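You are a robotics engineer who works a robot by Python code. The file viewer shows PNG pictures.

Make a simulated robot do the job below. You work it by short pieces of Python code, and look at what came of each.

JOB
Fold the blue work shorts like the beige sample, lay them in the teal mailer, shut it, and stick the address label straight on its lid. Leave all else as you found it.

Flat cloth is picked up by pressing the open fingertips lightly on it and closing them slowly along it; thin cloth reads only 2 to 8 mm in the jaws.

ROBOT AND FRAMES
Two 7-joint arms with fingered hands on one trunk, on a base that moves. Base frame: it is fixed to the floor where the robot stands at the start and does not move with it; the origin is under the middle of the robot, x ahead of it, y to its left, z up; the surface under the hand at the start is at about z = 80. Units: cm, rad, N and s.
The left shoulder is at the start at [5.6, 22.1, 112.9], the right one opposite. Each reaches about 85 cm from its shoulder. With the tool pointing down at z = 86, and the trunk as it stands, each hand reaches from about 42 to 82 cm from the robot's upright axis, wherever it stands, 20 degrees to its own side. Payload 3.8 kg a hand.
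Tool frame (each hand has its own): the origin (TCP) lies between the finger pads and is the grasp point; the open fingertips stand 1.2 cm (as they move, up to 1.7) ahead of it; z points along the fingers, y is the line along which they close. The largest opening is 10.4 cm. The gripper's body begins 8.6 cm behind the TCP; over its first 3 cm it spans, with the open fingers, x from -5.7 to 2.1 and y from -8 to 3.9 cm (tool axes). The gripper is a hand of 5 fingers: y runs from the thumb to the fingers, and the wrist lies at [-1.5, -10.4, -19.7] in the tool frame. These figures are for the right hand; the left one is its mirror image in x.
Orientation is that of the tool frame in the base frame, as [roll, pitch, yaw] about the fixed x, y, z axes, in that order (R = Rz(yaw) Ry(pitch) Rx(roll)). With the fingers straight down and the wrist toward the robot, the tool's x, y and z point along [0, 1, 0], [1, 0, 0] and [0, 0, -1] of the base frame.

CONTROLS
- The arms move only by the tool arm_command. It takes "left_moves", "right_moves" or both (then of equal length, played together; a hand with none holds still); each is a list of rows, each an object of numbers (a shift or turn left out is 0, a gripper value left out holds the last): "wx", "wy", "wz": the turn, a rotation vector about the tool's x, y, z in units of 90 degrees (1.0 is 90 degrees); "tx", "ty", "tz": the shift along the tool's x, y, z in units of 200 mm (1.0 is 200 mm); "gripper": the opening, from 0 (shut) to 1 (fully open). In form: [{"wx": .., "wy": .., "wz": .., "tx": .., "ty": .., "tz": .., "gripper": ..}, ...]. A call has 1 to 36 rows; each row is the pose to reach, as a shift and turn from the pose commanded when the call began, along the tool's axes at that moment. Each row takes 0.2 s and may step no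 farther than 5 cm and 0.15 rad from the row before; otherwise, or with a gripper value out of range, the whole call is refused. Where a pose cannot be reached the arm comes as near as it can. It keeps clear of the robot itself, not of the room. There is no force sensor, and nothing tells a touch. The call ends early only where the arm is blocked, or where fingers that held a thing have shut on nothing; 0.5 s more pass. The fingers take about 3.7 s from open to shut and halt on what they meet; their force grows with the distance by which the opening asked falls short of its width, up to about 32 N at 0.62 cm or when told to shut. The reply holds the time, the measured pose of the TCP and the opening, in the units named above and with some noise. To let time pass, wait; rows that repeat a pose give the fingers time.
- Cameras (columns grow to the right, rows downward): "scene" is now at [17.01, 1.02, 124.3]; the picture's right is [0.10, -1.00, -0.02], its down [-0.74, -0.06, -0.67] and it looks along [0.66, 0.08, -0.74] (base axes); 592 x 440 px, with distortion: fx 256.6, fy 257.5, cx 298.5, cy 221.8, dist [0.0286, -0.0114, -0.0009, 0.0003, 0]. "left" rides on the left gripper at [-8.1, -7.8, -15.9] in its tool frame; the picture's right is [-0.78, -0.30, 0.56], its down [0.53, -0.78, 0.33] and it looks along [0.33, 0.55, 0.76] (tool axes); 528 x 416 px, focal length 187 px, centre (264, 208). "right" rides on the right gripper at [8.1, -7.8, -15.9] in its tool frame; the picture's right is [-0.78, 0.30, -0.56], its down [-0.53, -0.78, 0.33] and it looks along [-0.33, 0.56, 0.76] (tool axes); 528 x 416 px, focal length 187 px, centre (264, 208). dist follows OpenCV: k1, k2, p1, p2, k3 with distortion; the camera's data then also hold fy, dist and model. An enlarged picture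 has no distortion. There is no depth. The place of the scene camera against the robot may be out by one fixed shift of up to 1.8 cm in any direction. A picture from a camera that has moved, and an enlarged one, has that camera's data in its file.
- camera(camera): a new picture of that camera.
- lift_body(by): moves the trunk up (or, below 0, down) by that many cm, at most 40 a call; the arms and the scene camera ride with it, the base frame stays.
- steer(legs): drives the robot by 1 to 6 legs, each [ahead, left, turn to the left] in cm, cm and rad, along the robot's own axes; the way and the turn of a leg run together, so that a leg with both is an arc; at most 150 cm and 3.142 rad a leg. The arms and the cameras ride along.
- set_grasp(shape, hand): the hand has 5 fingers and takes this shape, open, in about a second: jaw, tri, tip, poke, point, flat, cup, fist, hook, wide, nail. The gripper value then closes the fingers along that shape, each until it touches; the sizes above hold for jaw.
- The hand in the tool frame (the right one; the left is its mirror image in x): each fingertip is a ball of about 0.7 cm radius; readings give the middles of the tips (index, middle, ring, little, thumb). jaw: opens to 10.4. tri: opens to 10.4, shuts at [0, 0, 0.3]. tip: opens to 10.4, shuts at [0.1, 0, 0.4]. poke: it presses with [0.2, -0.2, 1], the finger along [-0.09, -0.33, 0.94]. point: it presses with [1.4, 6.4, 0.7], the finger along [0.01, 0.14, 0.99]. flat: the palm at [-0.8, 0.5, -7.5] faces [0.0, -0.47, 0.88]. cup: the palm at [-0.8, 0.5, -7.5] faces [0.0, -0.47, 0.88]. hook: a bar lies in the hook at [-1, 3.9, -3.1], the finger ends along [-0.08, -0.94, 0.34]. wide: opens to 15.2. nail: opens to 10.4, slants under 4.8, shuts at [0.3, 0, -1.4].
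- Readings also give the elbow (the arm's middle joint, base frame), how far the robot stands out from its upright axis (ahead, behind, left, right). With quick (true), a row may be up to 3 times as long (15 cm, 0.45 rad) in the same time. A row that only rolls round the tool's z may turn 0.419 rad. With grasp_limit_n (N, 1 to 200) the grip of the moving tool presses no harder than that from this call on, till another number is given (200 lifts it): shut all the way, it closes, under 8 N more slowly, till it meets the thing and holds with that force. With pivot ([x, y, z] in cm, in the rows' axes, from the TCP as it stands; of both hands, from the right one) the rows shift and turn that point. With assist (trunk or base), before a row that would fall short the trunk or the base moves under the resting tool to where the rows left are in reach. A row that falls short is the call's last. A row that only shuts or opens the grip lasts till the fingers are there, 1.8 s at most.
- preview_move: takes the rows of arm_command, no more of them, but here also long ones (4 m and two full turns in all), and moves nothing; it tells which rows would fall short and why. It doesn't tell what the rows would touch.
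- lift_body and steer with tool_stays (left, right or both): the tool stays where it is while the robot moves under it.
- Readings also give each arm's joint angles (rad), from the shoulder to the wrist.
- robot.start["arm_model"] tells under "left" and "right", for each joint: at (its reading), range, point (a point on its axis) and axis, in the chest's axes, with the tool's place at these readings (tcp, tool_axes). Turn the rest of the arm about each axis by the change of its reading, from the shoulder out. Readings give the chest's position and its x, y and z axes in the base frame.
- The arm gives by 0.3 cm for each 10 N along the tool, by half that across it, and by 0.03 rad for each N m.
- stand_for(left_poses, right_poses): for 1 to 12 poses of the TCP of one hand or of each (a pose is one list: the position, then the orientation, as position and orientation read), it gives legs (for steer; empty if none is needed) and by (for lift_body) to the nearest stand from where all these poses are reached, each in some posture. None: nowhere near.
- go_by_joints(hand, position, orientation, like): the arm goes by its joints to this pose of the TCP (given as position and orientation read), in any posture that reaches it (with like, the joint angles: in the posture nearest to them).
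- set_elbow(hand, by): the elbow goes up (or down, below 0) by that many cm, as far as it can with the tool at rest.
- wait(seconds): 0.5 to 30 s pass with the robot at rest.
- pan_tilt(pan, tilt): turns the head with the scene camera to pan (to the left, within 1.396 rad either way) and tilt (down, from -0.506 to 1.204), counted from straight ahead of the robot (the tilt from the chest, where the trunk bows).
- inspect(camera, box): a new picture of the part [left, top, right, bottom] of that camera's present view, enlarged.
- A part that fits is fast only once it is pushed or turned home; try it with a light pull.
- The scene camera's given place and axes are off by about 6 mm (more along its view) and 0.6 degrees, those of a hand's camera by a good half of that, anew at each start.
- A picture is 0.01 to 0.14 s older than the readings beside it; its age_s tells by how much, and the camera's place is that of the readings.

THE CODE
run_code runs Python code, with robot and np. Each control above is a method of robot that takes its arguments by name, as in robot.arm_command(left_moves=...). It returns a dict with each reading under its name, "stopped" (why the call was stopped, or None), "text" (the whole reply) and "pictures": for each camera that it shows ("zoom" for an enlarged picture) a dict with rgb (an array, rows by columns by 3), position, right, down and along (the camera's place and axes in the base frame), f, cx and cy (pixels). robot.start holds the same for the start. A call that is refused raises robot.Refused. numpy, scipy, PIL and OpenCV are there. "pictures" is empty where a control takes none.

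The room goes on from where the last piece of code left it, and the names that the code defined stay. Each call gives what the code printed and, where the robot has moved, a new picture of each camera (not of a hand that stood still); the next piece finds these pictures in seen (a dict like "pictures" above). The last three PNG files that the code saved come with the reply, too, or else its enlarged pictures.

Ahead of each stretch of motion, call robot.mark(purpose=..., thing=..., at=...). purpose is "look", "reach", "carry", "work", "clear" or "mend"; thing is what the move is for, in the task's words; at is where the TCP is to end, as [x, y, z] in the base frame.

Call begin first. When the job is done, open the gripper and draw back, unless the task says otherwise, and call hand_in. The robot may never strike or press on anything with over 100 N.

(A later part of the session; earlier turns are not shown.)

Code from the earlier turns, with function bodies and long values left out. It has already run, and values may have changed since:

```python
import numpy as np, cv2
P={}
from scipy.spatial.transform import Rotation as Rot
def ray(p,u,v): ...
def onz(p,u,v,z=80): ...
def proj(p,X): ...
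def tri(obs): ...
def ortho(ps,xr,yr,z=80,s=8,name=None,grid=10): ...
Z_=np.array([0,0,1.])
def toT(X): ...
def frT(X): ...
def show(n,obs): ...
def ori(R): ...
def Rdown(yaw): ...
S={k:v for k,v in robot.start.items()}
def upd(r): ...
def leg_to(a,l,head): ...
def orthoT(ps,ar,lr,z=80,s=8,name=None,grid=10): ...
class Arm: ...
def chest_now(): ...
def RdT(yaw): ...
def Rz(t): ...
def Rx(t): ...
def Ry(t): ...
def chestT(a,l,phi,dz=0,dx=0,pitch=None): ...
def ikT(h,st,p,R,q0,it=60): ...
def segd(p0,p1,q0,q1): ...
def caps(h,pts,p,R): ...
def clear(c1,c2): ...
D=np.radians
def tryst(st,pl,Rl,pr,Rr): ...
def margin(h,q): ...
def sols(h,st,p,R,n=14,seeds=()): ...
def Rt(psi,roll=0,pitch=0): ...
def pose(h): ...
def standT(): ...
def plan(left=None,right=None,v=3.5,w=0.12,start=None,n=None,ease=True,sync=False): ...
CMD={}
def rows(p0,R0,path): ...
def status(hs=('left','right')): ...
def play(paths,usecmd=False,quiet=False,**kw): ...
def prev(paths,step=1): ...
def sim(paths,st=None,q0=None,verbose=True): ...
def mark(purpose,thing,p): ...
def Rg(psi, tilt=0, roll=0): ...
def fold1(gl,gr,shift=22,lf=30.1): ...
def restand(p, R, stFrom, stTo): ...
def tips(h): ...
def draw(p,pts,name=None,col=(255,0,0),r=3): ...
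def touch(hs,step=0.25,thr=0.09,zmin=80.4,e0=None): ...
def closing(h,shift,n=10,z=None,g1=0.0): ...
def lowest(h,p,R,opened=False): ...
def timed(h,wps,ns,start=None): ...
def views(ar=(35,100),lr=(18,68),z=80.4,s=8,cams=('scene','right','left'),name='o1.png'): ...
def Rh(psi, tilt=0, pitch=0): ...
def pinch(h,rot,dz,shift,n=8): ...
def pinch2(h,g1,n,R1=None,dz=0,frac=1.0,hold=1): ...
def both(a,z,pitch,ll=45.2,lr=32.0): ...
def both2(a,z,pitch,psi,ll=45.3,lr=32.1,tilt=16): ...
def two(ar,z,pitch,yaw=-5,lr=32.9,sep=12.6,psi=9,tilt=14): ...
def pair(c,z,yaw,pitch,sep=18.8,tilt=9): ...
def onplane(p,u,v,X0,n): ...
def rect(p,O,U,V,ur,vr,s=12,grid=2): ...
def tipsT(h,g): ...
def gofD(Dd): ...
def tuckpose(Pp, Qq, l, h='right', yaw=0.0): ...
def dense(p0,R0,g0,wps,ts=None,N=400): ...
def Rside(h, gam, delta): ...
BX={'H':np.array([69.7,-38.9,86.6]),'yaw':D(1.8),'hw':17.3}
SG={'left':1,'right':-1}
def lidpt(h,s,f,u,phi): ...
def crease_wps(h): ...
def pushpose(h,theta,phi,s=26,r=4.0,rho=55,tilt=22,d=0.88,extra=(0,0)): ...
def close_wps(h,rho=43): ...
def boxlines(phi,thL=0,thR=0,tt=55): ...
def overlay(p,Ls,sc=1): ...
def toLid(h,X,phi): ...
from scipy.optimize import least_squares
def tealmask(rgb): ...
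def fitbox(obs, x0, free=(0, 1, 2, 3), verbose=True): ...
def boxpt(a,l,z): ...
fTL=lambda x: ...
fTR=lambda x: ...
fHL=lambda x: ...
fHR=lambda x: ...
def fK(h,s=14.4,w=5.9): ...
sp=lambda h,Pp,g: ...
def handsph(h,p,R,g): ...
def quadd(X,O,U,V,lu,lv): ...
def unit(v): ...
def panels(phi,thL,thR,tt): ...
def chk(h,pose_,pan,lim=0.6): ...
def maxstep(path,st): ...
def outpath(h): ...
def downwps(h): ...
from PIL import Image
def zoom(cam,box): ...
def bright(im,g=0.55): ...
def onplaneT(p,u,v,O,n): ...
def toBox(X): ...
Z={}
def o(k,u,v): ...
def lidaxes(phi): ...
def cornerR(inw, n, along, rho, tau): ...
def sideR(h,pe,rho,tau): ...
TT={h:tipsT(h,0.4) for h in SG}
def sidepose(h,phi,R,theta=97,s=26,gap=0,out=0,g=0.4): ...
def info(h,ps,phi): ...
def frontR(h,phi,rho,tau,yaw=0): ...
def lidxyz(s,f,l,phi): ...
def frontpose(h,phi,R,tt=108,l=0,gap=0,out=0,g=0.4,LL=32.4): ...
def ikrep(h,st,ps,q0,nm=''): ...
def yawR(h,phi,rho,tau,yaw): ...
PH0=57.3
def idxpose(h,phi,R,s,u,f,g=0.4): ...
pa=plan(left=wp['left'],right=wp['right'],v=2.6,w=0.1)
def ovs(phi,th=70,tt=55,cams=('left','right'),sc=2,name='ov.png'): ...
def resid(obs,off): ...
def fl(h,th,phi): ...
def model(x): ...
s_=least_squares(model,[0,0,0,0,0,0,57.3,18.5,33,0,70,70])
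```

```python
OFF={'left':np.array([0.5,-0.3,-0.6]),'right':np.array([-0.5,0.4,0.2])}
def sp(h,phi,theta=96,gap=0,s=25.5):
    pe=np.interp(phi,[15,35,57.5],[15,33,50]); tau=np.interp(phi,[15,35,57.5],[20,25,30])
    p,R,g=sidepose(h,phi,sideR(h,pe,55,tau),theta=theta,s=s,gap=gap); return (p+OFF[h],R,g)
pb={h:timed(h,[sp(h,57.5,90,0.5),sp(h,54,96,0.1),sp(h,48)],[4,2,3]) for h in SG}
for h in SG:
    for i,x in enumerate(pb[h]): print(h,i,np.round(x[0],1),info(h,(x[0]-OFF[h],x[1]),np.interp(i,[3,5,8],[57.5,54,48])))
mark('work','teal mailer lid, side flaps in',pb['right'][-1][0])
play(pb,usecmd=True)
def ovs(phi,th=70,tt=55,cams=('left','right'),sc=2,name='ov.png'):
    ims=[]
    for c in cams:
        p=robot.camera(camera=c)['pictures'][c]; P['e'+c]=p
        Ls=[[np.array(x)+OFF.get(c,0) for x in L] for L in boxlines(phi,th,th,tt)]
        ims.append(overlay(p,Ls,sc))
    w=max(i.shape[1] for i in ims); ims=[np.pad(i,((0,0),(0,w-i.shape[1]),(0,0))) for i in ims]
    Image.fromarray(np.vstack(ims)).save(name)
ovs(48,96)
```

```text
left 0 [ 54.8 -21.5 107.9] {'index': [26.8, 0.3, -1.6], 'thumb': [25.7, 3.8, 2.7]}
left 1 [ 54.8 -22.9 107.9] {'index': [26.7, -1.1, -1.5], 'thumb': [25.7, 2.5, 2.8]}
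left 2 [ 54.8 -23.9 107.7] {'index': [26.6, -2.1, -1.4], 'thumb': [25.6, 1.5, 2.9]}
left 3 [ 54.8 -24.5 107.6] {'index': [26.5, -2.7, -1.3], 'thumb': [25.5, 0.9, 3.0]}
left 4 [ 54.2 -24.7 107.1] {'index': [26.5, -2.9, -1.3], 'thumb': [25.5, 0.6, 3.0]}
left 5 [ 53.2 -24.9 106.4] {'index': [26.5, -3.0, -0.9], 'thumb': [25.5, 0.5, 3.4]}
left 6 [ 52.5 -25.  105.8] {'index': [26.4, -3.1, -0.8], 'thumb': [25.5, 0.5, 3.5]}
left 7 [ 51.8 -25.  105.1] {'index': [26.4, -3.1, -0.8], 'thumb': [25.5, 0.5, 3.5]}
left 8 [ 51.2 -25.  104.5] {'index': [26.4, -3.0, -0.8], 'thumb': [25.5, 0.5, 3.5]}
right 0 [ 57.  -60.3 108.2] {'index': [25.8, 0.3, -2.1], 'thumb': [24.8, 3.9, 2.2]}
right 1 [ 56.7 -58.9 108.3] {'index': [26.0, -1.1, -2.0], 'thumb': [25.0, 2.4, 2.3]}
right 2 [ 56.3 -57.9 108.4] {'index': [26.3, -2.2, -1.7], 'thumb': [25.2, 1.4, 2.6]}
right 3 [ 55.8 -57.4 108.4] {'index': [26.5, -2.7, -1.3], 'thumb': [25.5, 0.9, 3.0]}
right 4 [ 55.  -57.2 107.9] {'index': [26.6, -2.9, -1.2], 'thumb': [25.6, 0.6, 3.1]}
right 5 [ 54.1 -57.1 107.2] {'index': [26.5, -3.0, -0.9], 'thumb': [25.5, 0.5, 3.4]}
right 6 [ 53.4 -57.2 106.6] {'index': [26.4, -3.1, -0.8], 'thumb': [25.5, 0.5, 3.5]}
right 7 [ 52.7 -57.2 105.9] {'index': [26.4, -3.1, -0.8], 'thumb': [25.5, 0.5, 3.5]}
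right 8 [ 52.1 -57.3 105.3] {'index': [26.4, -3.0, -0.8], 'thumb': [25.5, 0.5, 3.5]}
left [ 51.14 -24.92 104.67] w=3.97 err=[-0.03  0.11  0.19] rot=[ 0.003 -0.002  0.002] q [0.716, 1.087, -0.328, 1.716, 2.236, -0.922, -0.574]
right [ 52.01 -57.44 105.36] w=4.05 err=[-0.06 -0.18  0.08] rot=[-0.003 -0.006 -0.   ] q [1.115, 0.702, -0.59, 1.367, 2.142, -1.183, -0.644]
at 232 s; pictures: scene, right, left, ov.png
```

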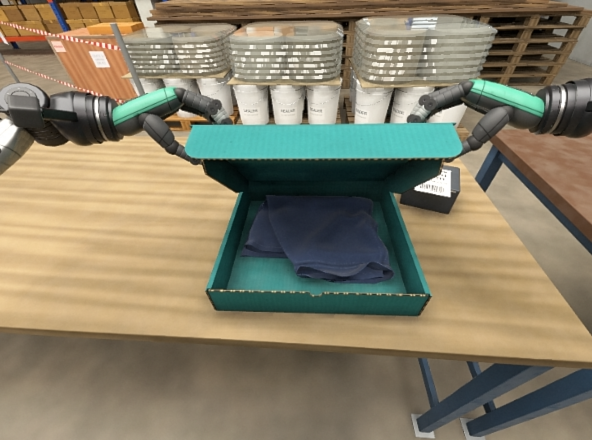

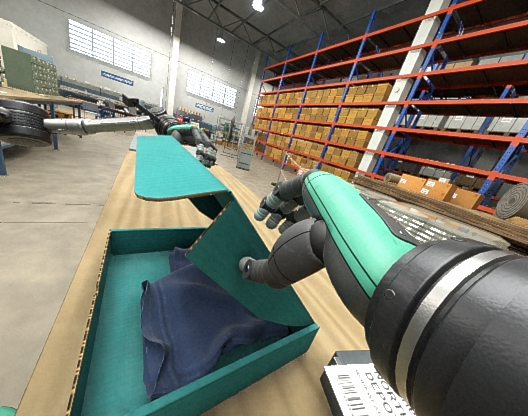

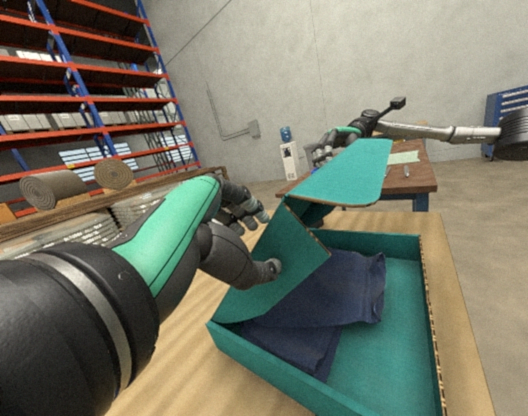

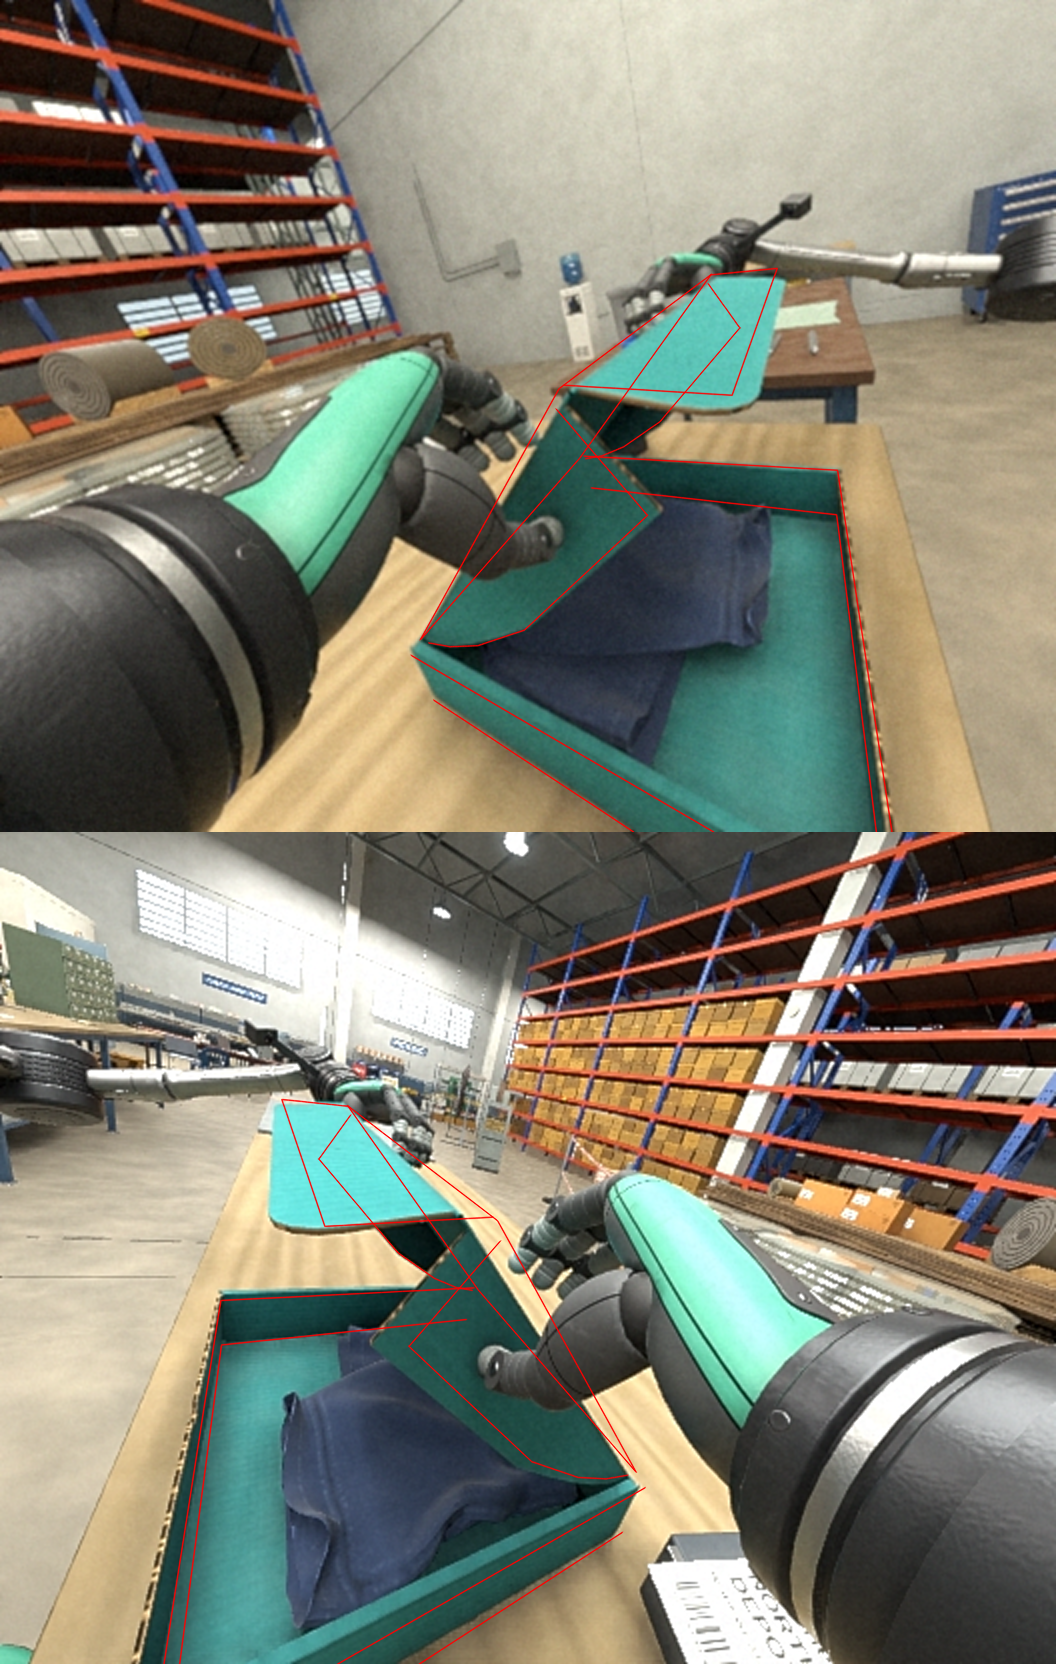

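```python
pl,pr=P['eleft'],P['eright']
def q2(p,u,v,y0=0): return (p,(u+0.5)/2-0.5,(v-y0+0.5)/2-0.5)
def model2(x):
    phi,thl,thr=x[6:9]; W,Dp,Hh=18.6,32.7,-0.05
    L=[(q2(pl,553,390),lidpt('left',32.45,0,0,phi)),(q2(pl,712,275),lidpt('right',32.45,0,0,phi)),(q2(pl,660,511),fl('left',thl,phi)),(q2(pl,839,471),boxpt(-Dp,-W,Hh)),(q2(pl,411,649),boxpt(0,W,Hh)),(q2(pl,435,694),boxpt(0,W,Hh-6.5))]
    R=[(q2(pr,462,1217,832),lidpt('right',32.45,0,0,phi)),(q2(pr,347,1108,832),lidpt('left',32.45,0,0,phi)),(q2(pr,371,1340,832),fl('right',thr,phi)),(q2(pr,219,1292,832),boxpt(-Dp,W,Hh)),(q2(pr,638,1482,832),boxpt(0,-W,Hh)),(q2(pr,612,1532,832),boxpt(0,-W,Hh-6.5))]
    return np.r_[resid(L,x[:3]),resid(R,x[3:6])]
s_=least_squares(model2,[0,0,0,0,0,0,47,100,100]); print(np.round(s_.x,2)); print(np.round(np.linalg.norm(s_.fun.reshape(-1,3),axis=1),2))
upd(robot.wait(seconds=0.5)) if False else None
print(S['left_fingertips'],S['right_fingertips'])
a=zoom('left',[225,180,345,300]); b=zoom('right',[175,180,295,300]); c=zoom('scene',[165,105,465,225])
Image.fromarray(np.vstack([np.hstack([bright(a['rgb'],.7),bright(b['rgb'],.7)]),np.pad(bright(c['rgb'],.6),((0,0),(0,1056-c['rgb'].shape[1]),(0,0)))])).save('z1.png')
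```

```text
[ 6.500e-01 -3.800e-01 -7.400e-01 -9.500e-01  1.040e+00 -4.000e-02
  4.767e+01  9.954e+01  9.893e+01]
[0.37 0.01 0.17 0.35 0.1  0.25 0.49 0.75 0.48 0.67 0.22 0.44]
[[-0.62, 2.61, 0.42], [1.14, 2.66, 0.43], [2.76, 2.8, -0.01], [4.22, 3.07, -1.17], [0.17, -2.75, 0.29]] [[0.62, 2.85, 0.37], [-1.08, 2.8, 0.37], [-2.71, 2.79, -0.06], [-4.27, 3.05, -1.2], [0.11, -2.9, 0.28]]
at 232 s; pictures: z1.png
```

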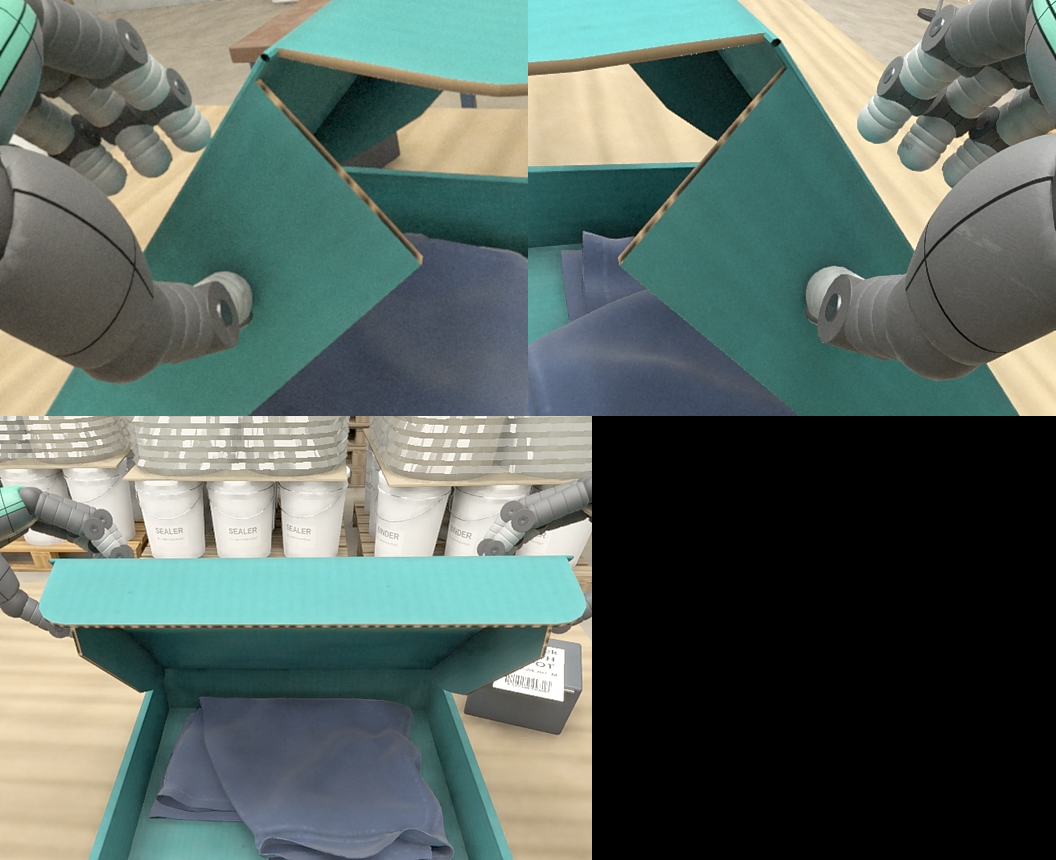

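```python
OFF={'left':np.array([0.3,-0.3,-0.6]),'right':np.array([-0.7,0.4,0.2])}
pc={h:timed(h,[sp(h,x,95) for x in(42,35,28,21,15)],[2,2,2,2,3]) for h in SG}
print(maxstep(pc) if False else '', robot.preview_move(left_moves=rows(*CMD['left'],pc['left']),right_moves=rows(*CMD['right'],pc['right']))['text'][:60])
mark('work','teal mailer lid',pc['right'][-1][0])
play(pc,usecmd=True)
print(S['left_fingertips'],S['right_fingertips'])
ovs(15,96)
```

```text
every row is in reach
left fingertips at the last pose, as n
left [ 43.97 -25.27  91.6 ] w=4.1 err=[-0.09  0.09  0.1 ] rot=[ 0.003 -0.002  0.003] q [0.061, 0.859, 0.038, 1.838, 2.346, -0.965, -1.384]
right [ 44.88 -57.83  92.39] w=4.22 err=[-0.09 -0.12  0.09] rot=[-0.005 -0.002 -0.001] q [0.576, 0.719, -0.367, 1.545, 2.293, -1.182, -1.356]
[[-0.62, 2.61, 0.42], [1.14, 2.66, 0.43], [2.76, 2.8, -0.01], [4.22, 3.07, -1.17], [0.04, -2.98, 0.39]] [[0.62, 2.85, 0.37], [-1.08, 2.8, 0.37], [-2.71, 2.79, -0.06], [-4.27, 3.05, -1.2], [-0.04, -2.94, 0.26]]
at 235 s; pictures: scene, right, left, ov.png
```

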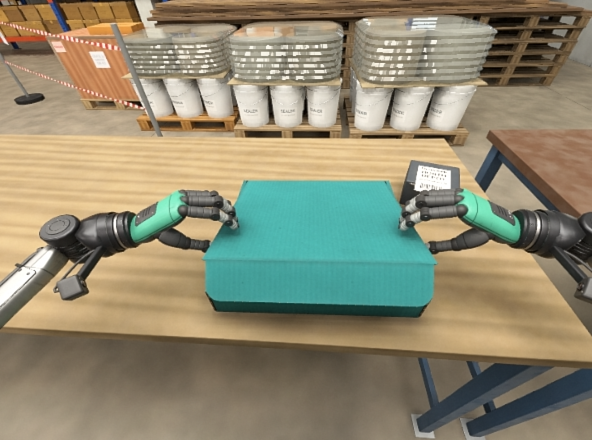

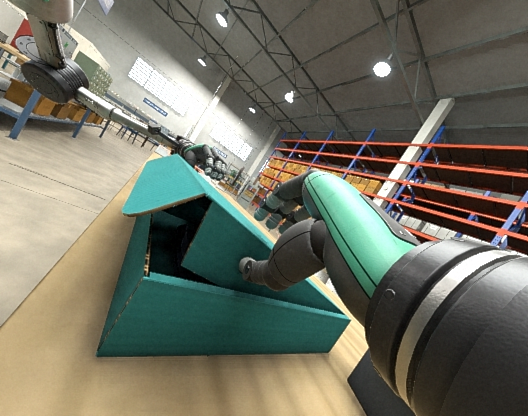

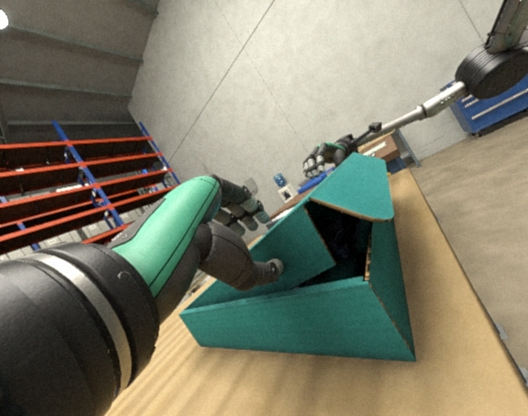

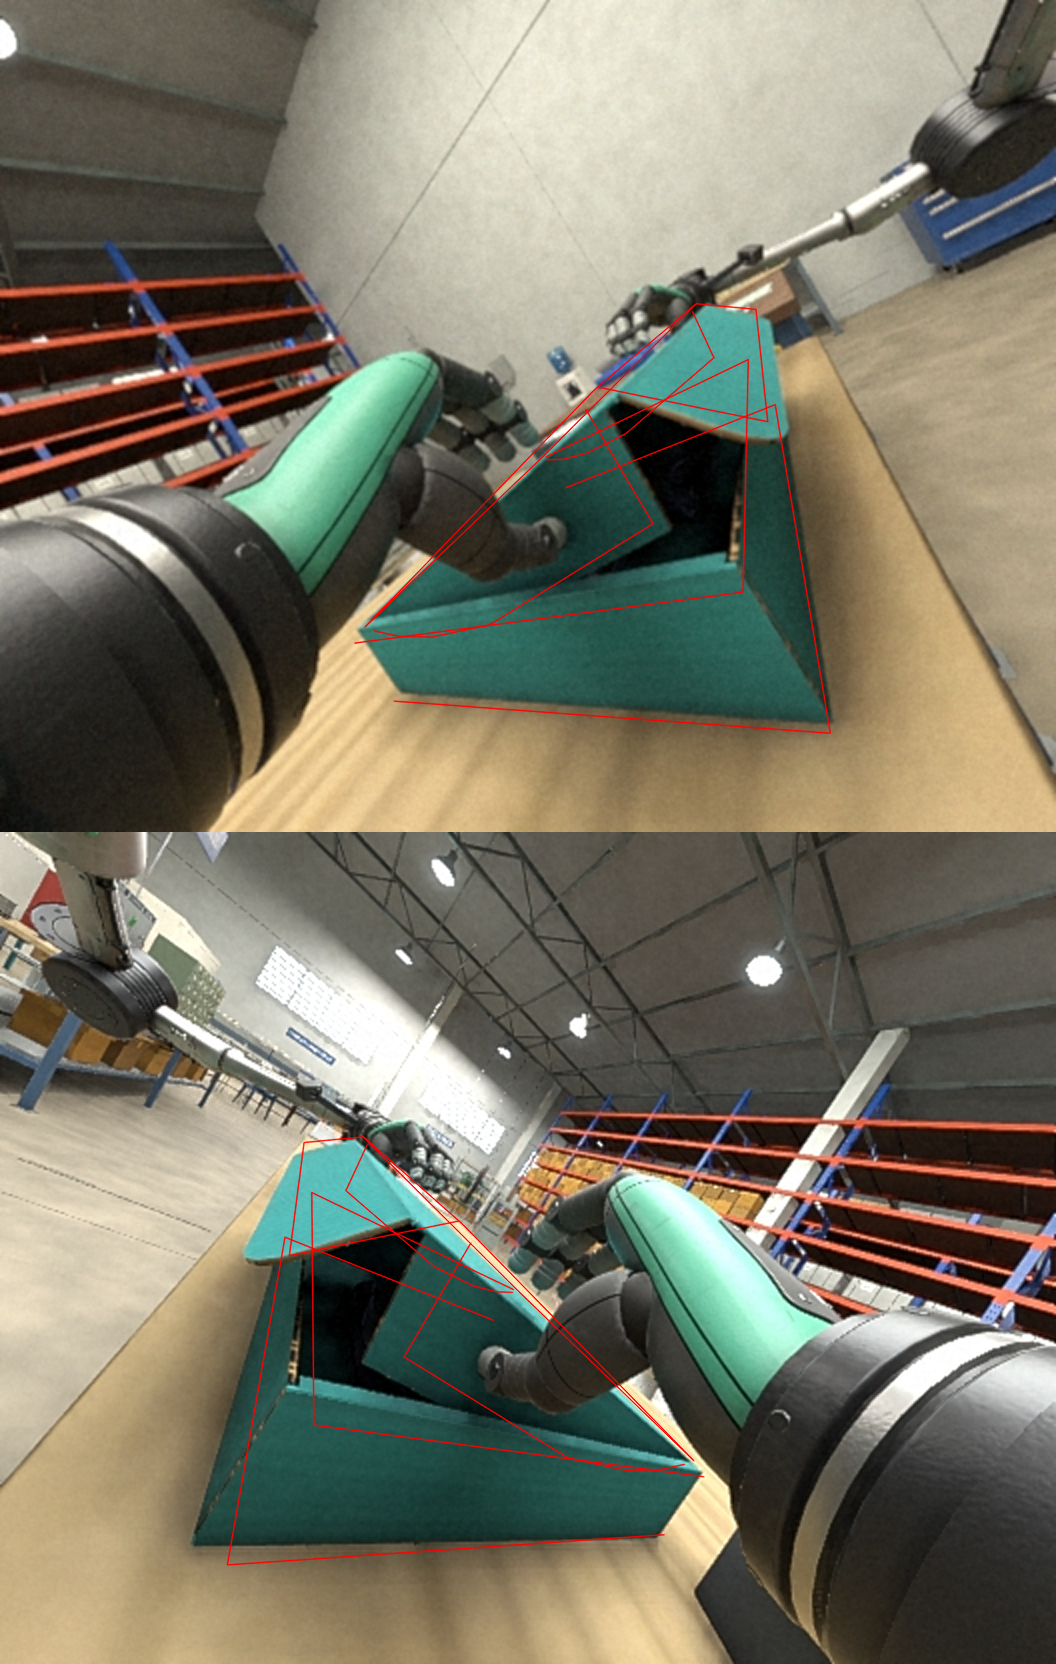

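```python
status(); print(standT())
Z['l1']=zoom('left',[280,140,430,380]); Z['l2']=zoom('left',[160,270,280,365]); Z['l3']=zoom('left',[280,140,410,242])
Z['r1']=zoom('right',[85,140,235,380]); Z['r2']=zoom('right',[260,280,380,375]); Z['r3']=zoom('right',[100,140,230,242])
Image.fromarray(np.vstack([np.hstack([bright(Z[c+k]['rgb'],.7) for k in'123']) for c in'lr'])).save('z2.png')
```

```text
left [ 43.97 -25.27  91.6 ] w=4.1 err=[-0.09  0.09  0.1 ] rot=[ 0.003 -0.002  0.003] q [0.061, 0.859, 0.038, 1.838, 2.346, -0.965, -1.384]
right [ 44.88 -57.83  92.39] w=4.22 err=[-0.09 -0.12  0.09] rot=[-0.005 -0.002 -0.001] q [0.576, 0.719, -0.367, 1.545, 2.293, -1.182, -1.356]
(np.float64(-4.737990650060097), np.float64(-41.05924919673938), -0.08900000000000002)
at 235 s; pictures: z2.png
```

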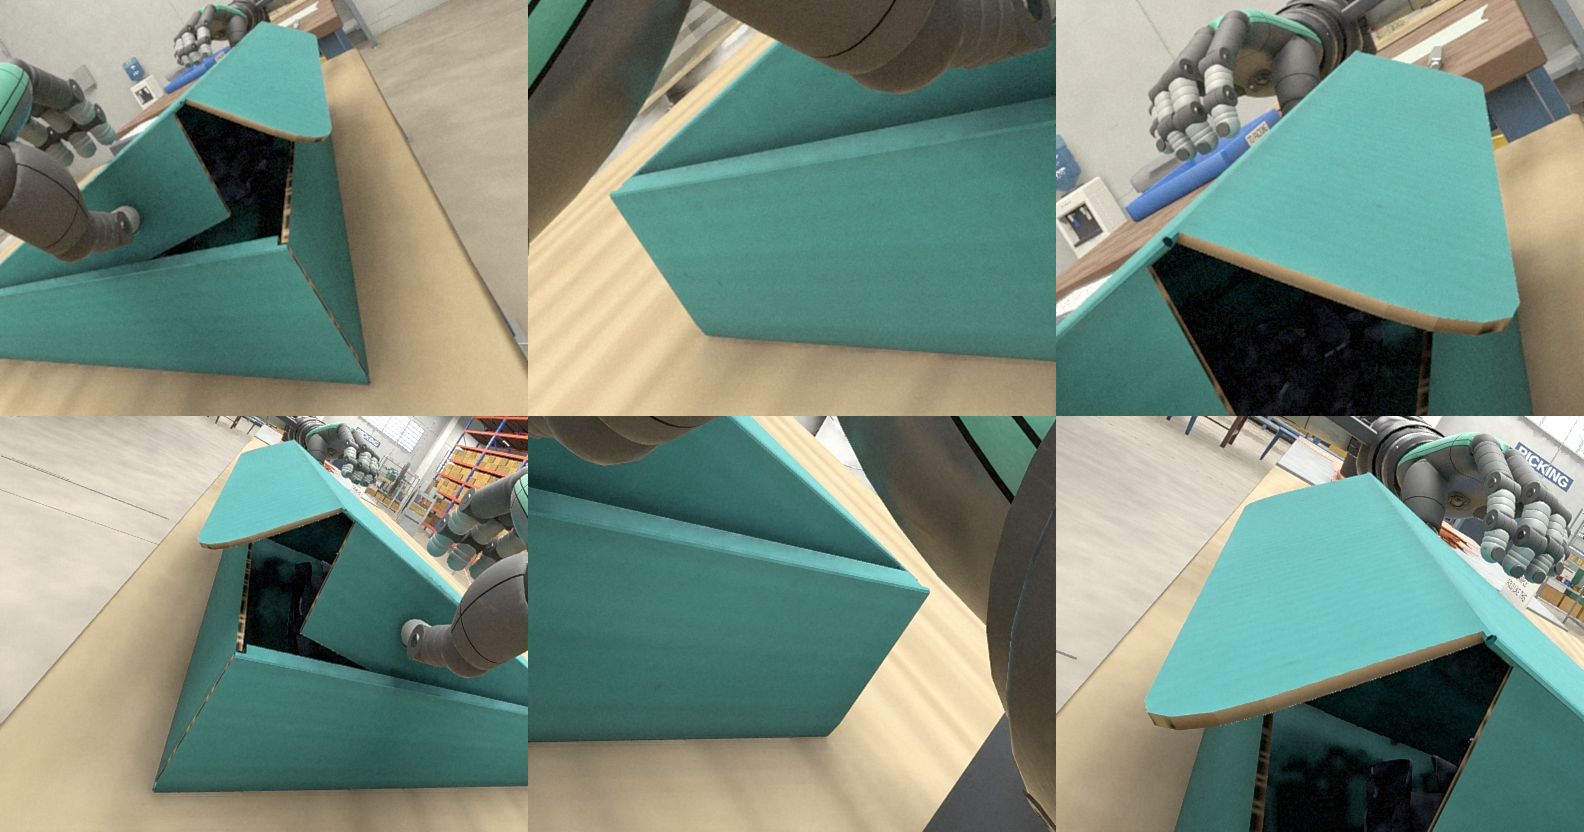

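```python
def tk(h,tt,phi,w=6.0,ins=1.6): return lidpt(h,32.45+w*np.cos(D(tt)),w*np.sin(D(tt)),-ins,phi)
def model3(x):
    phi,thl,thr,tt,W,Dp,Ht,dy,tw=x[6:15]
    old=BX['yaw']; BX['yaw']=old+D(dy)
    L=[(o('l3',1168,238),lidpt('left',32.45,0,0,phi)),(o('l3',1358,52),lidpt('right',32.45,0,0,phi)),(o('l1',230,215),fl('left',thl,phi)),(o('l1',287,246),boxpt(-Dp,W,0)),(o('l1',369,383),boxpt(-Dp,W,-Ht)),(o('l2',611,196),boxpt(0,W,0)),(o('l2',707,335),boxpt(0,W,-Ht)),(o('l3',1517,306),tk('left',tt,phi,tw)),(o('l3',1483,86),tk('right',tt,phi,tw))]
    R=[(o('r3',1492,635),lidpt('right',32.45,0,0,phi)),(o('r3',1369,473),lidpt('left',32.45,0,0,phi)),(o('r1',301,633),fl('right',thr,phi)),(o('r1',235,653),boxpt(-Dp,-W,0)),(o('r1',153,792),boxpt(-Dp,-W,-Ht)),(o('r2',929,592),boxpt(0,-W,0)),(o('r2',830,736),boxpt(0,-W,-Ht)),(o('r3',1146,710),tk('right',tt,phi,tw)),(o('r3',1246,507),tk('left',tt,phi,tw))]
    BX['yaw']=old
    return np.r_[resid(L,x[:3]),resid(R,x[3:6])]
s_=least_squares(model3,[0,0,0,0,0,0,15,100,100,55,18.6,32.7,6.5,0,6],loss='soft_l1',f_scale=0.2); np.set_printoptions(suppress=True); print(np.round(s_.x,2)); print(np.round(np.linalg.norm(s_.fun.reshape(-1,3),axis=1),2))
x=s_.x
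for h,of in(('left',x[:3]),('right',x[3:6])): print(h,info(h,(pose(h)[0]-of,pose(h)[1]),x[6]))
# where the told fingertips fall in the hand cameras
ims=[]
for h,k in(('left','l1'),('right','r1')):
    im=bright(Z[k]['rgb'],.7).copy(); p,R=pose(h)
    for t in S[h+'_fingertips']:
        X=frT(p+R@np.array(t)); uv=proj(Z[k],X[None])[0]; rr=0.7*Z[k]['f']/((X-Z[k]['position'])@np.array(Z[k]['along']))
        cv2.circle(im,(int(round(uv[0])),int(round(uv[1]))),int(rr),(255,0,0),1)
    ims.append(im)
Image.fromarray(np.hstack(ims)).resize((1584,624)).save('z1.png')
```

```text
[ 0.46 -2.65 -0.43 -0.97  1.73  0.31 12.79 90.45 83.88 59.76 20.02 33.17
  7.03 -1.26  6.53]
[0.17 0.11 0.08 0.23 0.18 0.2  0.17 0.29 0.2  0.05 0.1  0.18 0.19 0.16
 0.19 0.13 0.07 0.13]
left {'index': [26.1, -0.5, -1.7], 'thumb': [25.7, 3.0, 2.7]}
right {'index': [25.9, -1.5, -1.8], 'thumb': [25.5, 2.0, 2.6]}
at 235 s; pictures: z1.png
```

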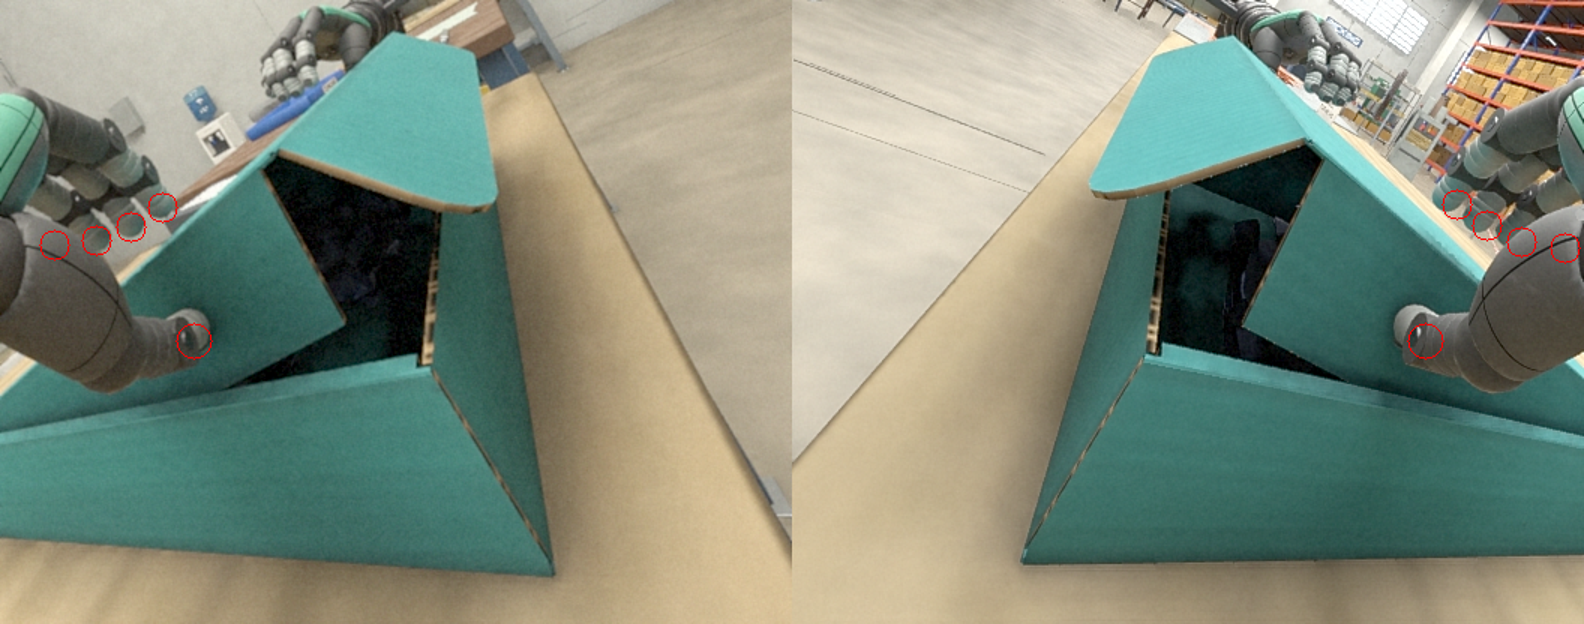

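```python
BX0=dict(BX)
def model4(x,verbose=False):
    a,l,z,yaw,hw,LL,phi,thl,thr,tt,W,Dp,Ht,tw,fs,fw=x[:16]; oL=x[16:19]; oR=x[19:22]
    BX['H']=np.array([a,l,z]); BX['yaw']=D(yaw); BX['hw']=hw
    F=lambda h,th: lidpt(h,fs,fw*np.sin(D(th)),fw*np.cos(D(th)),phi)
    K=lambda h: lidpt(h,LL+tw*np.cos(D(tt)),tw*np.sin(D(tt)),-1.6,phi)
    C=lambda h: lidpt(h,LL,0,0,phi)
    L=[(o('l3',1168,238),C('left')),(o('l3',1358,52),C('right')),(o('l1',230,215),F('left',thl)),(o('l1',287,246),boxpt(-Dp,W,0)),(o('l1',369,383),boxpt(-Dp,W,-Ht)),(o('l2',611,196),boxpt(0,W,0)),(o('l2',707,335),boxpt(0,W,-Ht)),(o('l3',1517,306),K('left')),(o('l3',1483,86),K('right'))]
    R=[(o('r3',1492,635),C('right')),(o('r3',1369,473),C('left')),(o('r1',301,633),F('right',thr)),(o('r1',235,653),boxpt(-Dp,-W,0)),(o('r1',153,792),boxpt(-Dp,-W,-Ht)),(o('r2',929,592),boxpt(0,-W,0)),(o('r2',830,736),boxpt(0,-W,-Ht)),(o('r3',1146,710),K('right')),(o('r3',1246,507),K('left'))]
    ex=[(z-Ht-80.1)*0.7,(W-hw-1.2)*0.7]+list(oL*0.25)+list(oR*0.25)
    for h,th in(('left',thl),('right',thr)):
        s,u,f=toLid(h,pose(h)[0]+pose(h)[1]@TT[h]['thumb'],phi); ex.append((u*np.sin(D(th))-f*np.cos(D(th))-0.8)*0.7)
    return np.r_[resid(L,oL),resid(R,oR),ex]
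s_=least_squares(model4,[69.5,-40.1,86.6,3,17.4,32.4,14,98,98,57,18.6,32.7,6.5,6,29.75,6,0,0,0,0,0,0],loss='soft_l1',f_scale=0.2)
x=s_.x; r_=model4(x); print(dict(zip('a l z yaw hw LL phi thl thr tt W Dp Ht tw fs fw'.split(),np.round(x[:16],2).tolist())),np.round(x[16:],2)); print(np.round(np.linalg.norm(r_[:54].reshape(-1,3),axis=1),2),np.round(r_[54:],2))
for h in SG: print(h,info(h,pose(h),x[6]))
print(boxpt(-x[11],0,0))
```

```text
{'a': 69.18, 'l': -40.54, 'z': 86.93, 'yaw': 2.06, 'hw': 16.36, 'LL': 32.39, 'phi': 12.78, 'thl': 98.07, 'thr': 97.74, 'tt': 57.66, 'W': 17.93, 'Dp': 32.85, 'Ht': 6.96, 'tw': 6.08, 'fs': 29.46, 'fw': 6.18} [ 0.48 -0.08 -0.61 -0.67 -0.1   0.06]
[0.12 0.13 0.14 0.15 0.14 0.25 0.22 0.12 0.36 0.16 0.18 0.15 0.21 0.14
 0.19 0.15 0.01 0.22] [-0.09  0.26  0.12 -0.02 -0.15 -0.17 -0.02  0.01  0.6   0.72]
left {'index': [25.4, -2.3, -1.1], 'thumb': [25.1, 1.2, 3.4]}
right {'index': [25.9, -2.0, -1.8], 'thumb': [25.5, 1.5, 2.6]}
[ 36.34633357 -41.71897696  86.93391353]
at 235 s; pictures: none, as the robot has not moved
```

```python
BX['H']=np.array([69.2,-40.5,86.9]); BX['yaw']=D(2.5); BX['hw']=17.0
OFF={'left':np.array([0.2,0,-0.5]),'right':np.array([-0.3,0,-0.15])}
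def panels(phi,thL,thR,tt):
    o_={}; O=lidpt('right',0,0,0,phi); E,Nn,Lv=lidaxes(phi)
    o_['lid']=(O,E,Lv,32.4,34.0); o_['tuck']=(O+32.4*E+0.3*Lv,np.cos(D(tt))*E+np.sin(D(tt))*Nn,Lv,6.1,33.4)
    for h,t in(('left',thL),('right',thR)): o_['flap'+h]=(lidpt(h,8,0,0,phi),E,np.cos(D(t))*Lv*SG[h]+np.sin(D(t))*Nn,22.5,5.9)
    Av=unit(boxpt(1,0,0)-boxpt(0,0,0))
    for h in SG: o_['wall'+h]=(boxpt(-32.85,SG[h]*18.2,-6.8),Av,Z_,32.85,6.7)
    o_['front']=(boxpt(-32.85,-18.3,-6.8),Lv,Z_,36.6,6.6); o_['back']=(boxpt(0.1,-18.3,-6.8),Lv,Z_,36.6,6.8)
    return o_
def ck(h,x,pan,lim=0.6): return chk(h,(x[0]-OFF[h],x[1],x[2]),pan,lim)
def rotL(R,deg): return Rot.from_rotvec(lidaxes(0)[2]*D(deg)).as_matrix()@R
def ipose(h,phi,R,s,l,gap=0): return (lidxyz(s,-0.8-gap,l,phi)+OFF[h]-R@TT[h]['index'],R,0.4)
def tuckang(x,phi,h='right'):
    s,u,f=toLid(h,x[0]-OFF[h]+x[1]@TT[h]['thumb'],phi); u=s-32.4
    r=np.hypot(u,f); return round(np.degrees(np.arctan2(f,u)+np.arcsin(min(1,0.85/r))),1),round(float(np.sqrt(max(r*r-0.72,0))),2)
st=standT(); qR=[0.3,1.0,-0.2,2.0,1.0,-0.8,-0.6]
RF=yawR('right',13,48,0,52)
for deg,s in((0,29.6),(0,29.8),(15,29.8),(30,29.8),(38,29.8),(45,29.8)):
    x=ipose('right',13,rotL(RF,deg),s,-2); ikrep('right',st,x,qR,f'{deg} {s} {tuckang(x,13)} {ck("right",x,panels(13,90,90,tuckang(x,13)[0]),0.4)}')
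for psi,tilt,roll in((-90,28,0),(-90,35,0),(-90,30,-10),(-80,30,0)):
    R=Rz(BX['yaw'])@Rg(psi,tilt,roll); p=boxpt(2.0,5,-1.9)+OFF['left']; ikrep('left',st,(p,R),S['left_joint angles'],f'{psi} {tilt} {roll} {ck("left",(p,R,0.4),panels(13,90,90,58),0.8)}')
```

```text
0 29.6 (np.float64(107.1), 3.2) [('lid', 'index0', -0.05), ('tuck', 'thumb0', -0.05)] right 0.02 m0.13 [0.2, 0.5, -0.4, 2.4, 0.7, -0.8, 0.1] el[1.0, -78.0, 87.0]
0 29.8 (np.float64(103.7), 3.2) [('lid', 'index0', -0.05), ('tuck', 'thumb0', -0.04)] right 0.02 m0.12 [0.2, 0.5, -0.4, 2.4, 0.7, -0.8, 0.1] el[0.0, -78.0, 87.0]
15 29.8 (np.float64(85.5), 2.56) [('lid', 'middle0', -0.31), ('tuck', 'thumb0', -0.05)] right 0.00 m0.17 [0.4, 0.5, -0.4, 2.3, 0.8, -1.1, 0.3] el[5.0, -78.0, 89.0]
30 29.8 (np.float64(60.7), 2.1) [('lid', 'ring0', -0.74), ('tuck', 'thumb0', -0.05)] right 0.00 m0.27 [0.6, 0.5, -0.4, 2.2, 0.9, -1.3, 0.4] el[10.0, -78.0, 90.0]
38 29.8 (np.float64(44.0), 2.02) [('lid', 'ring0', -0.72), ('tuck', 'thumb0', -0.05)] right 0.02 m0.34 [0.6, 0.5, -0.5, 2.2, 1.0, -1.4, 0.5] el[12.0, -77.0, 91.0]
45 29.8 (np.float64(28.3), 2.04) [('lid', 'middle0', -0.77), ('tuck', 'thumb0', -0.04)] right 0.00 m0.42 [0.7, 0.4, -0.5, 2.1, 1.1, -1.5, 0.6] el[14.0, -76.0, 91.0]
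-90 28 0 [('lid', 'index1', -0.66), ('back', 'index1', -0.76)] left 0.01 m0.49 [1.4, 0.2, -0.9, 0.5, 1.5, -1.0, -1.6] el[31.0, -18.0, 105.0]
-90 35 0 [('lid', 'index1', -0.76), ('back', 'index1', -0.91)] left 0.00 m0.72 [1.3, 0.3, -0.9, 0.8, 1.4, -0.9, -1.5] el[29.0, -15.0, 102.0]
-90 30 -10 [('lid', 'thumb2', -1.0), ('back', 'thumb1', -0.85)] left 0.02 m0.58 [1.3, 0.3, -0.8, 0.6, 1.6, -0.9, -1.7] el[30.0, -16.0, 103.0]
-80 30 0 [('lid', 'thumb1', -0.9), ('back', 'thumb1', -0.88)] left 0.01 m0.71 [1.3, 0.3, -1.0, 0.8, 1.3, -0.9, -1.2] el[30.0, -15.0, 103.0]
at 235 s; pictures: none, as the robot has not moved
```

```python
def fp(phi,rho,s,l=-2,gap=0,tau=2,yaw=55): return ipose('right',phi,yawR('right',phi,rho,tau,yaw),s,l,gap)
for rho,s in((48,29.5),(48,29.7),(35,29.9),(25,30.1),(20,30.2),(12,30.2)):
    x=fp(13,rho,s); ikrep('right',st,x,qR,f'{rho} {s} {tuckang(x,13)} {ck("right",x,panels(13,90,90,tuckang(x,13)[0]),0.3)}')
def now_idx(h,phi): return toLid(h,CMD[h][0]-OFF[h]+CMD[h][1]@TT[h]['index'],phi)
print({h:np.round(now_idx(h,13),2) for h in SG})
def sidx(h,phi,rho,tau,s,u,gap): 
    R=sideR(h,phi,rho,tau); return (lidpt(h,s,-0.8-gap,u,phi)+OFF[h]-R@TT[h]['index'],R,0.4)
L1=timed('left',[sidx('left',13.2,52,20,25.5,-2.6,0),sidx('left',13.2,38,18,25.5,-2.6,0)],[2,3])
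R1=timed('right',[sidx('right',13.2,52,20,26.0,-2.3,0.7),sidx('right',13.2,36,17,26.0,-2.2,1.0)],[2,3])
for h,pp in(('left',L1),('right',R1)):
    for x in pp: print(h,info(h,(x[0]-OFF[h],x[1]),13.2))
wpR=[ipose('right',13.2,yawR('right',13.2,26,10,22),28,-11,3.0),fp(13.2,19,30.2,-3,1.6),fp(13.2,19,30.2,-2,0.6)]
R2=plan(right=wpR,start={'right':R1[-1][:2]},v=2.5,w=0.11)['right']
print(len(R2)); sim({'right':R1+R2,'left':L1+[L1[-1]]*len(R2)})
for x in R2: print(np.round(x[0],1),ck('right',x,panels(13.2,90,90,58),0.8))
print(robot.preview_move(left_moves=rows(*CMD['left'],L1+[L1[-1]]*len(R2)),right_moves=rows(*CMD['right'],R1+R2))['text'][:200])
```

```text
48 29.5 (np.float64(106.1), 3.19) [('lid', 'index0', -0.05), ('tuck', 'thumb0', -0.05)] right 0.00 m0.09 [0.2, 0.5, -0.4, 2.4, 0.5, -0.8, 0.1] el[0.0, -76.0, 87.0]
48 29.7 (np.float64(102.7), 3.19) [('lid', 'index0', -0.05), ('tuck', 'thumb0', -0.05)] right 0.00 m0.09 [0.2, 0.5, -0.4, 2.4, 0.5, -0.8, 0.1] el[-0.0, -76.0, 87.0]
35 29.9 (np.float64(86.1), 2.38) [('lid', 'index0', -0.05), ('tuck', 'thumb0', -0.05)] right 0.00 m0.11 [0.4, 0.5, -0.5, 2.4, 0.6, -1.2, 0.3] el[6.0, -78.0, 89.0]
25 30.1 (np.float64(65.7), 1.98) [('lid', 'index0', -0.05), ('tuck', 'thumb0', -0.05)] right 0.00 m0.18 [0.6, 0.5, -0.5, 2.3, 0.7, -1.4, 0.3] el[11.0, -78.0, 90.0]
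20 30.2 (np.float64(52.5), 1.91) [('lid', 'index0', -0.05), ('tuck', 'thumb0', -0.05)] right 0.00 m0.22 [0.7, 0.5, -0.6, 2.3, 0.8, -1.5, 0.3] el[13.0, -77.0, 91.0]
12 30.2 (np.float64(31.5), 1.83) [('lid', 'index0', -0.05), ('tuck', 'thumb0', -0.05)] right 0.01 m0.32 [0.8, 0.4, -0.6, 2.2, 0.8, -1.7, 0.4] el[16.0, -76.0, 93.0]
{'left': array([25.5 , -2.85, -1.41]), 'right': array([25.66, -2.93, -1.83])}
left {'index': [25.5, -2.7, -1.0], 'thumb': [25.1, 0.9, 3.4]}
left {'index': [25.5, -2.6, -0.8], 'thumb': [25.0, 1.1, 3.4]}
left {'index': [25.5, -2.6, -0.7], 'thumb': [25.0, 1.4, 3.3]}
left {'index': [25.5, -2.6, -0.7], 'thumb': [25.0, 1.8, 2.9]}
left {'index': [25.5, -2.6, -0.8], 'thumb': [25.0, 2.0, 2.4]}
right {'index': [25.9, -2.6, -1.6], 'thumb': [25.4, 1.0, 2.8]}
right {'index': [26.0, -2.3, -1.5], 'thumb': [25.5, 1.4, 2.8]}
right {'index': [26.0, -2.2, -1.4], 'thumb': [25.5, 1.9, 2.5]}
right {'index': [26.0, -2.2, -1.5], 'thumb': [25.5, 2.2, 2.0]}
right {'index': [26.0, -2.2, -1.8], 'thumb': [25.5, 2.5, 1.3]}
12
worst {'right': 0.02, 'left': 0.01} margin {'right': 0.24, 'left': 0.53} clear 14.4 elbow z {'right': 94, 'left': 94} {'right': [1.09, 0.77, -0.93, 2.27, 0.96, -1.25, 0.6], 'left': [0.28, 1.04, -0.13, 1.83, 2.21, -1.03, -1.25]}
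[ 44.7 -58.7  93.6] []
[ 44.3 -58.1  94.4] []
[ 43.6 -57.3  95.4] [('lid', 'thumb0', 0.28), ('flapright', 'thumb0', 0.28)]
[ 43.  -56.3  96. ] [('lid', 'thumb0', 0.5), ('flapright', 'thumb0', 0.51)]
[ 42.3 -55.2  96.2] [('lid', 'thumb0', 0.63)]
[ 41.6 -53.9  96.2] [('lid', 'thumb0', 0.51)]
[ 40.8 -52.6  96.2] [('lid', 'thumb0', 0.38), ('tuck', 'thumb0', 0.73)]
[ 40.  -51.1  96.1] [('lid', 'thumb0', 0.23), ('tuck', 'thumb0', 0.23)]
[ 39.3 -49.5  96.1] [('lid', 'thumb0', 0.33), ('tuck', 'thumb0', 0.33)]
[ 38.6 -47.7  96. ] []
[ 38.1 -46.4  95.5] []
[ 38.  -45.9  95. ] [('lid', 'index0', 0.55), ('tuck', 'thumb0', 0.52)]
every row is in reach
left fingertips at the last pose, as now bent (base frame): [[50.9, -9.0, 93.0], [52.3, -8.1, 93.0], [53.6, -7.0, 93.4], [54.5, -5.6, 94.5], [48.8, -4.9, 89.6]]
right fingertips
at 235 s; pictures: scene
```

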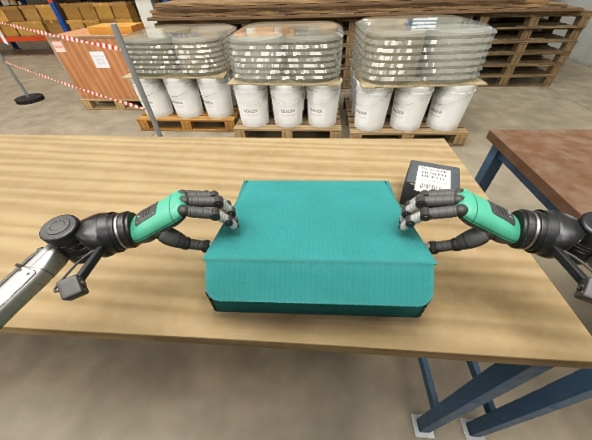

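```python
def fp(phi,rho,s,l=-1,gap=0,tau=2,yaw=47): return ipose('right',phi,yawR('right',phi,rho,tau,yaw),s,l,gap)
for rho,s in((48,29.8),(35,30.2),(22,30.5),(19,30.6)):
    x=fp(13,rho,s); ikrep('right',st,x,qR,f'{rho} {s} {tuckang(x,13)}')
wpR=[sidx('right',13.2,29,14,26.5,-2.6,3.4),ipose('right',13.2,yawR('right',13.2,23,8,24),28.5,-9,3.8),fp(13.2,19,30.6,-2,2.2),fp(13.2,19,30.6,-1,1.0)]
R2=plan(right=wpR,start={'right':R1[-1][:2]},v=2.5,w=0.11)['right']
for x in R2: print(np.round(x[0],1),ck('right',x,panels(13.2,90,90,58),0.8))
mark('reach','teal mailer tuck flap',R2[-1][0])
play({'left':L1+[L1[-1]]*len(R2),'right':R1+R2},usecmd=True)
def boxlines(phi,thL=0,thR=0,tt=55):
    Ls=[]; M=Rz(BX['yaw']); H=BX['H']
    Ls.append([lidpt('left',0,0,0,phi),lidpt('left',32.4,0,0,phi),lidpt('right',32.4,0,0,phi),lidpt('right',0,0,0,phi),lidpt('left',0,0,0,phi)])
    c,s_=6.1*np.cos(D(tt)),6.1*np.sin(D(tt))
    Ls.append([lidpt('left',32.4,0,-0.3,phi),lidpt('left',32.4+c,s_,-0.3,phi),lidpt('right',32.4+c,s_,-0.3,phi),lidpt('right',32.4,0,-0.3,phi)])
    W=18.3
    for z in(-0.05,-6.8): Ls.append([H+M@np.array(v) for v in([0,W,z],[-32.85,W,z],[-32.85,-W,z],[0,-W,z])])
    return Ls
ovs(13.2,90,58)
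```

```text
48 29.8 (np.float64(107.9), 3.19) right 0.01 m0.16 [0.2, 0.6, -0.4, 2.4, 0.8, -0.8, -0.0] el[1.0, -78.0, 88.0]
35 30.2 (np.float64(90.5), 2.31) right 0.00 m0.17 [0.4, 0.6, -0.5, 2.3, 0.8, -1.1, 0.1] el[7.0, -79.0, 89.0]
22 30.5 (np.float64(62.9), 1.76) right 0.00 m0.25 [0.7, 0.5, -0.6, 2.3, 0.9, -1.4, 0.2] el[13.0, -78.0, 91.0]
19 30.6 (np.float64(53.3), 1.76) right 0.00 m0.28 [0.7, 0.5, -0.6, 2.2, 0.9, -1.5, 0.2] el[14.0, -77.0, 92.0]
[ 45.  -58.9  93.9] []
[ 45.1 -58.8  95.5] []
[ 45.  -58.3  96.3] []
[ 44.3 -57.2  96.8] []
[ 43.4 -55.7  97.1] []
[ 42.4 -54.1  97.2] []
[ 41.5 -52.5  97.2] []
[ 40.5 -50.8  97.2] []
[ 39.5 -48.8  97. ] []
[ 38.6 -46.9  96.7] []
[ 38.1 -45.6  96. ] []
[ 38.  -45.2  95.4] [('tuck', 'thumb0', 0.62)]
left [ 44.16 -24.65  91.71] w=3.93 err=[-0.03 -0.02  0.06] rot=[ 0.001 -0.002 -0.002] q [0.253, 1.047, -0.112, 1.841, 2.215, -1.026, -1.255]
right [ 37.88 -45.12  95.42] w=4.18 err=[-0.1   0.06  0.06] rot=[ 0.003 -0.003  0.001] q [1.072, 0.777, -0.897, 2.241, 1.087, -1.185, 0.436]
at 238 s; pictures: scene, right, left, ov.png
```

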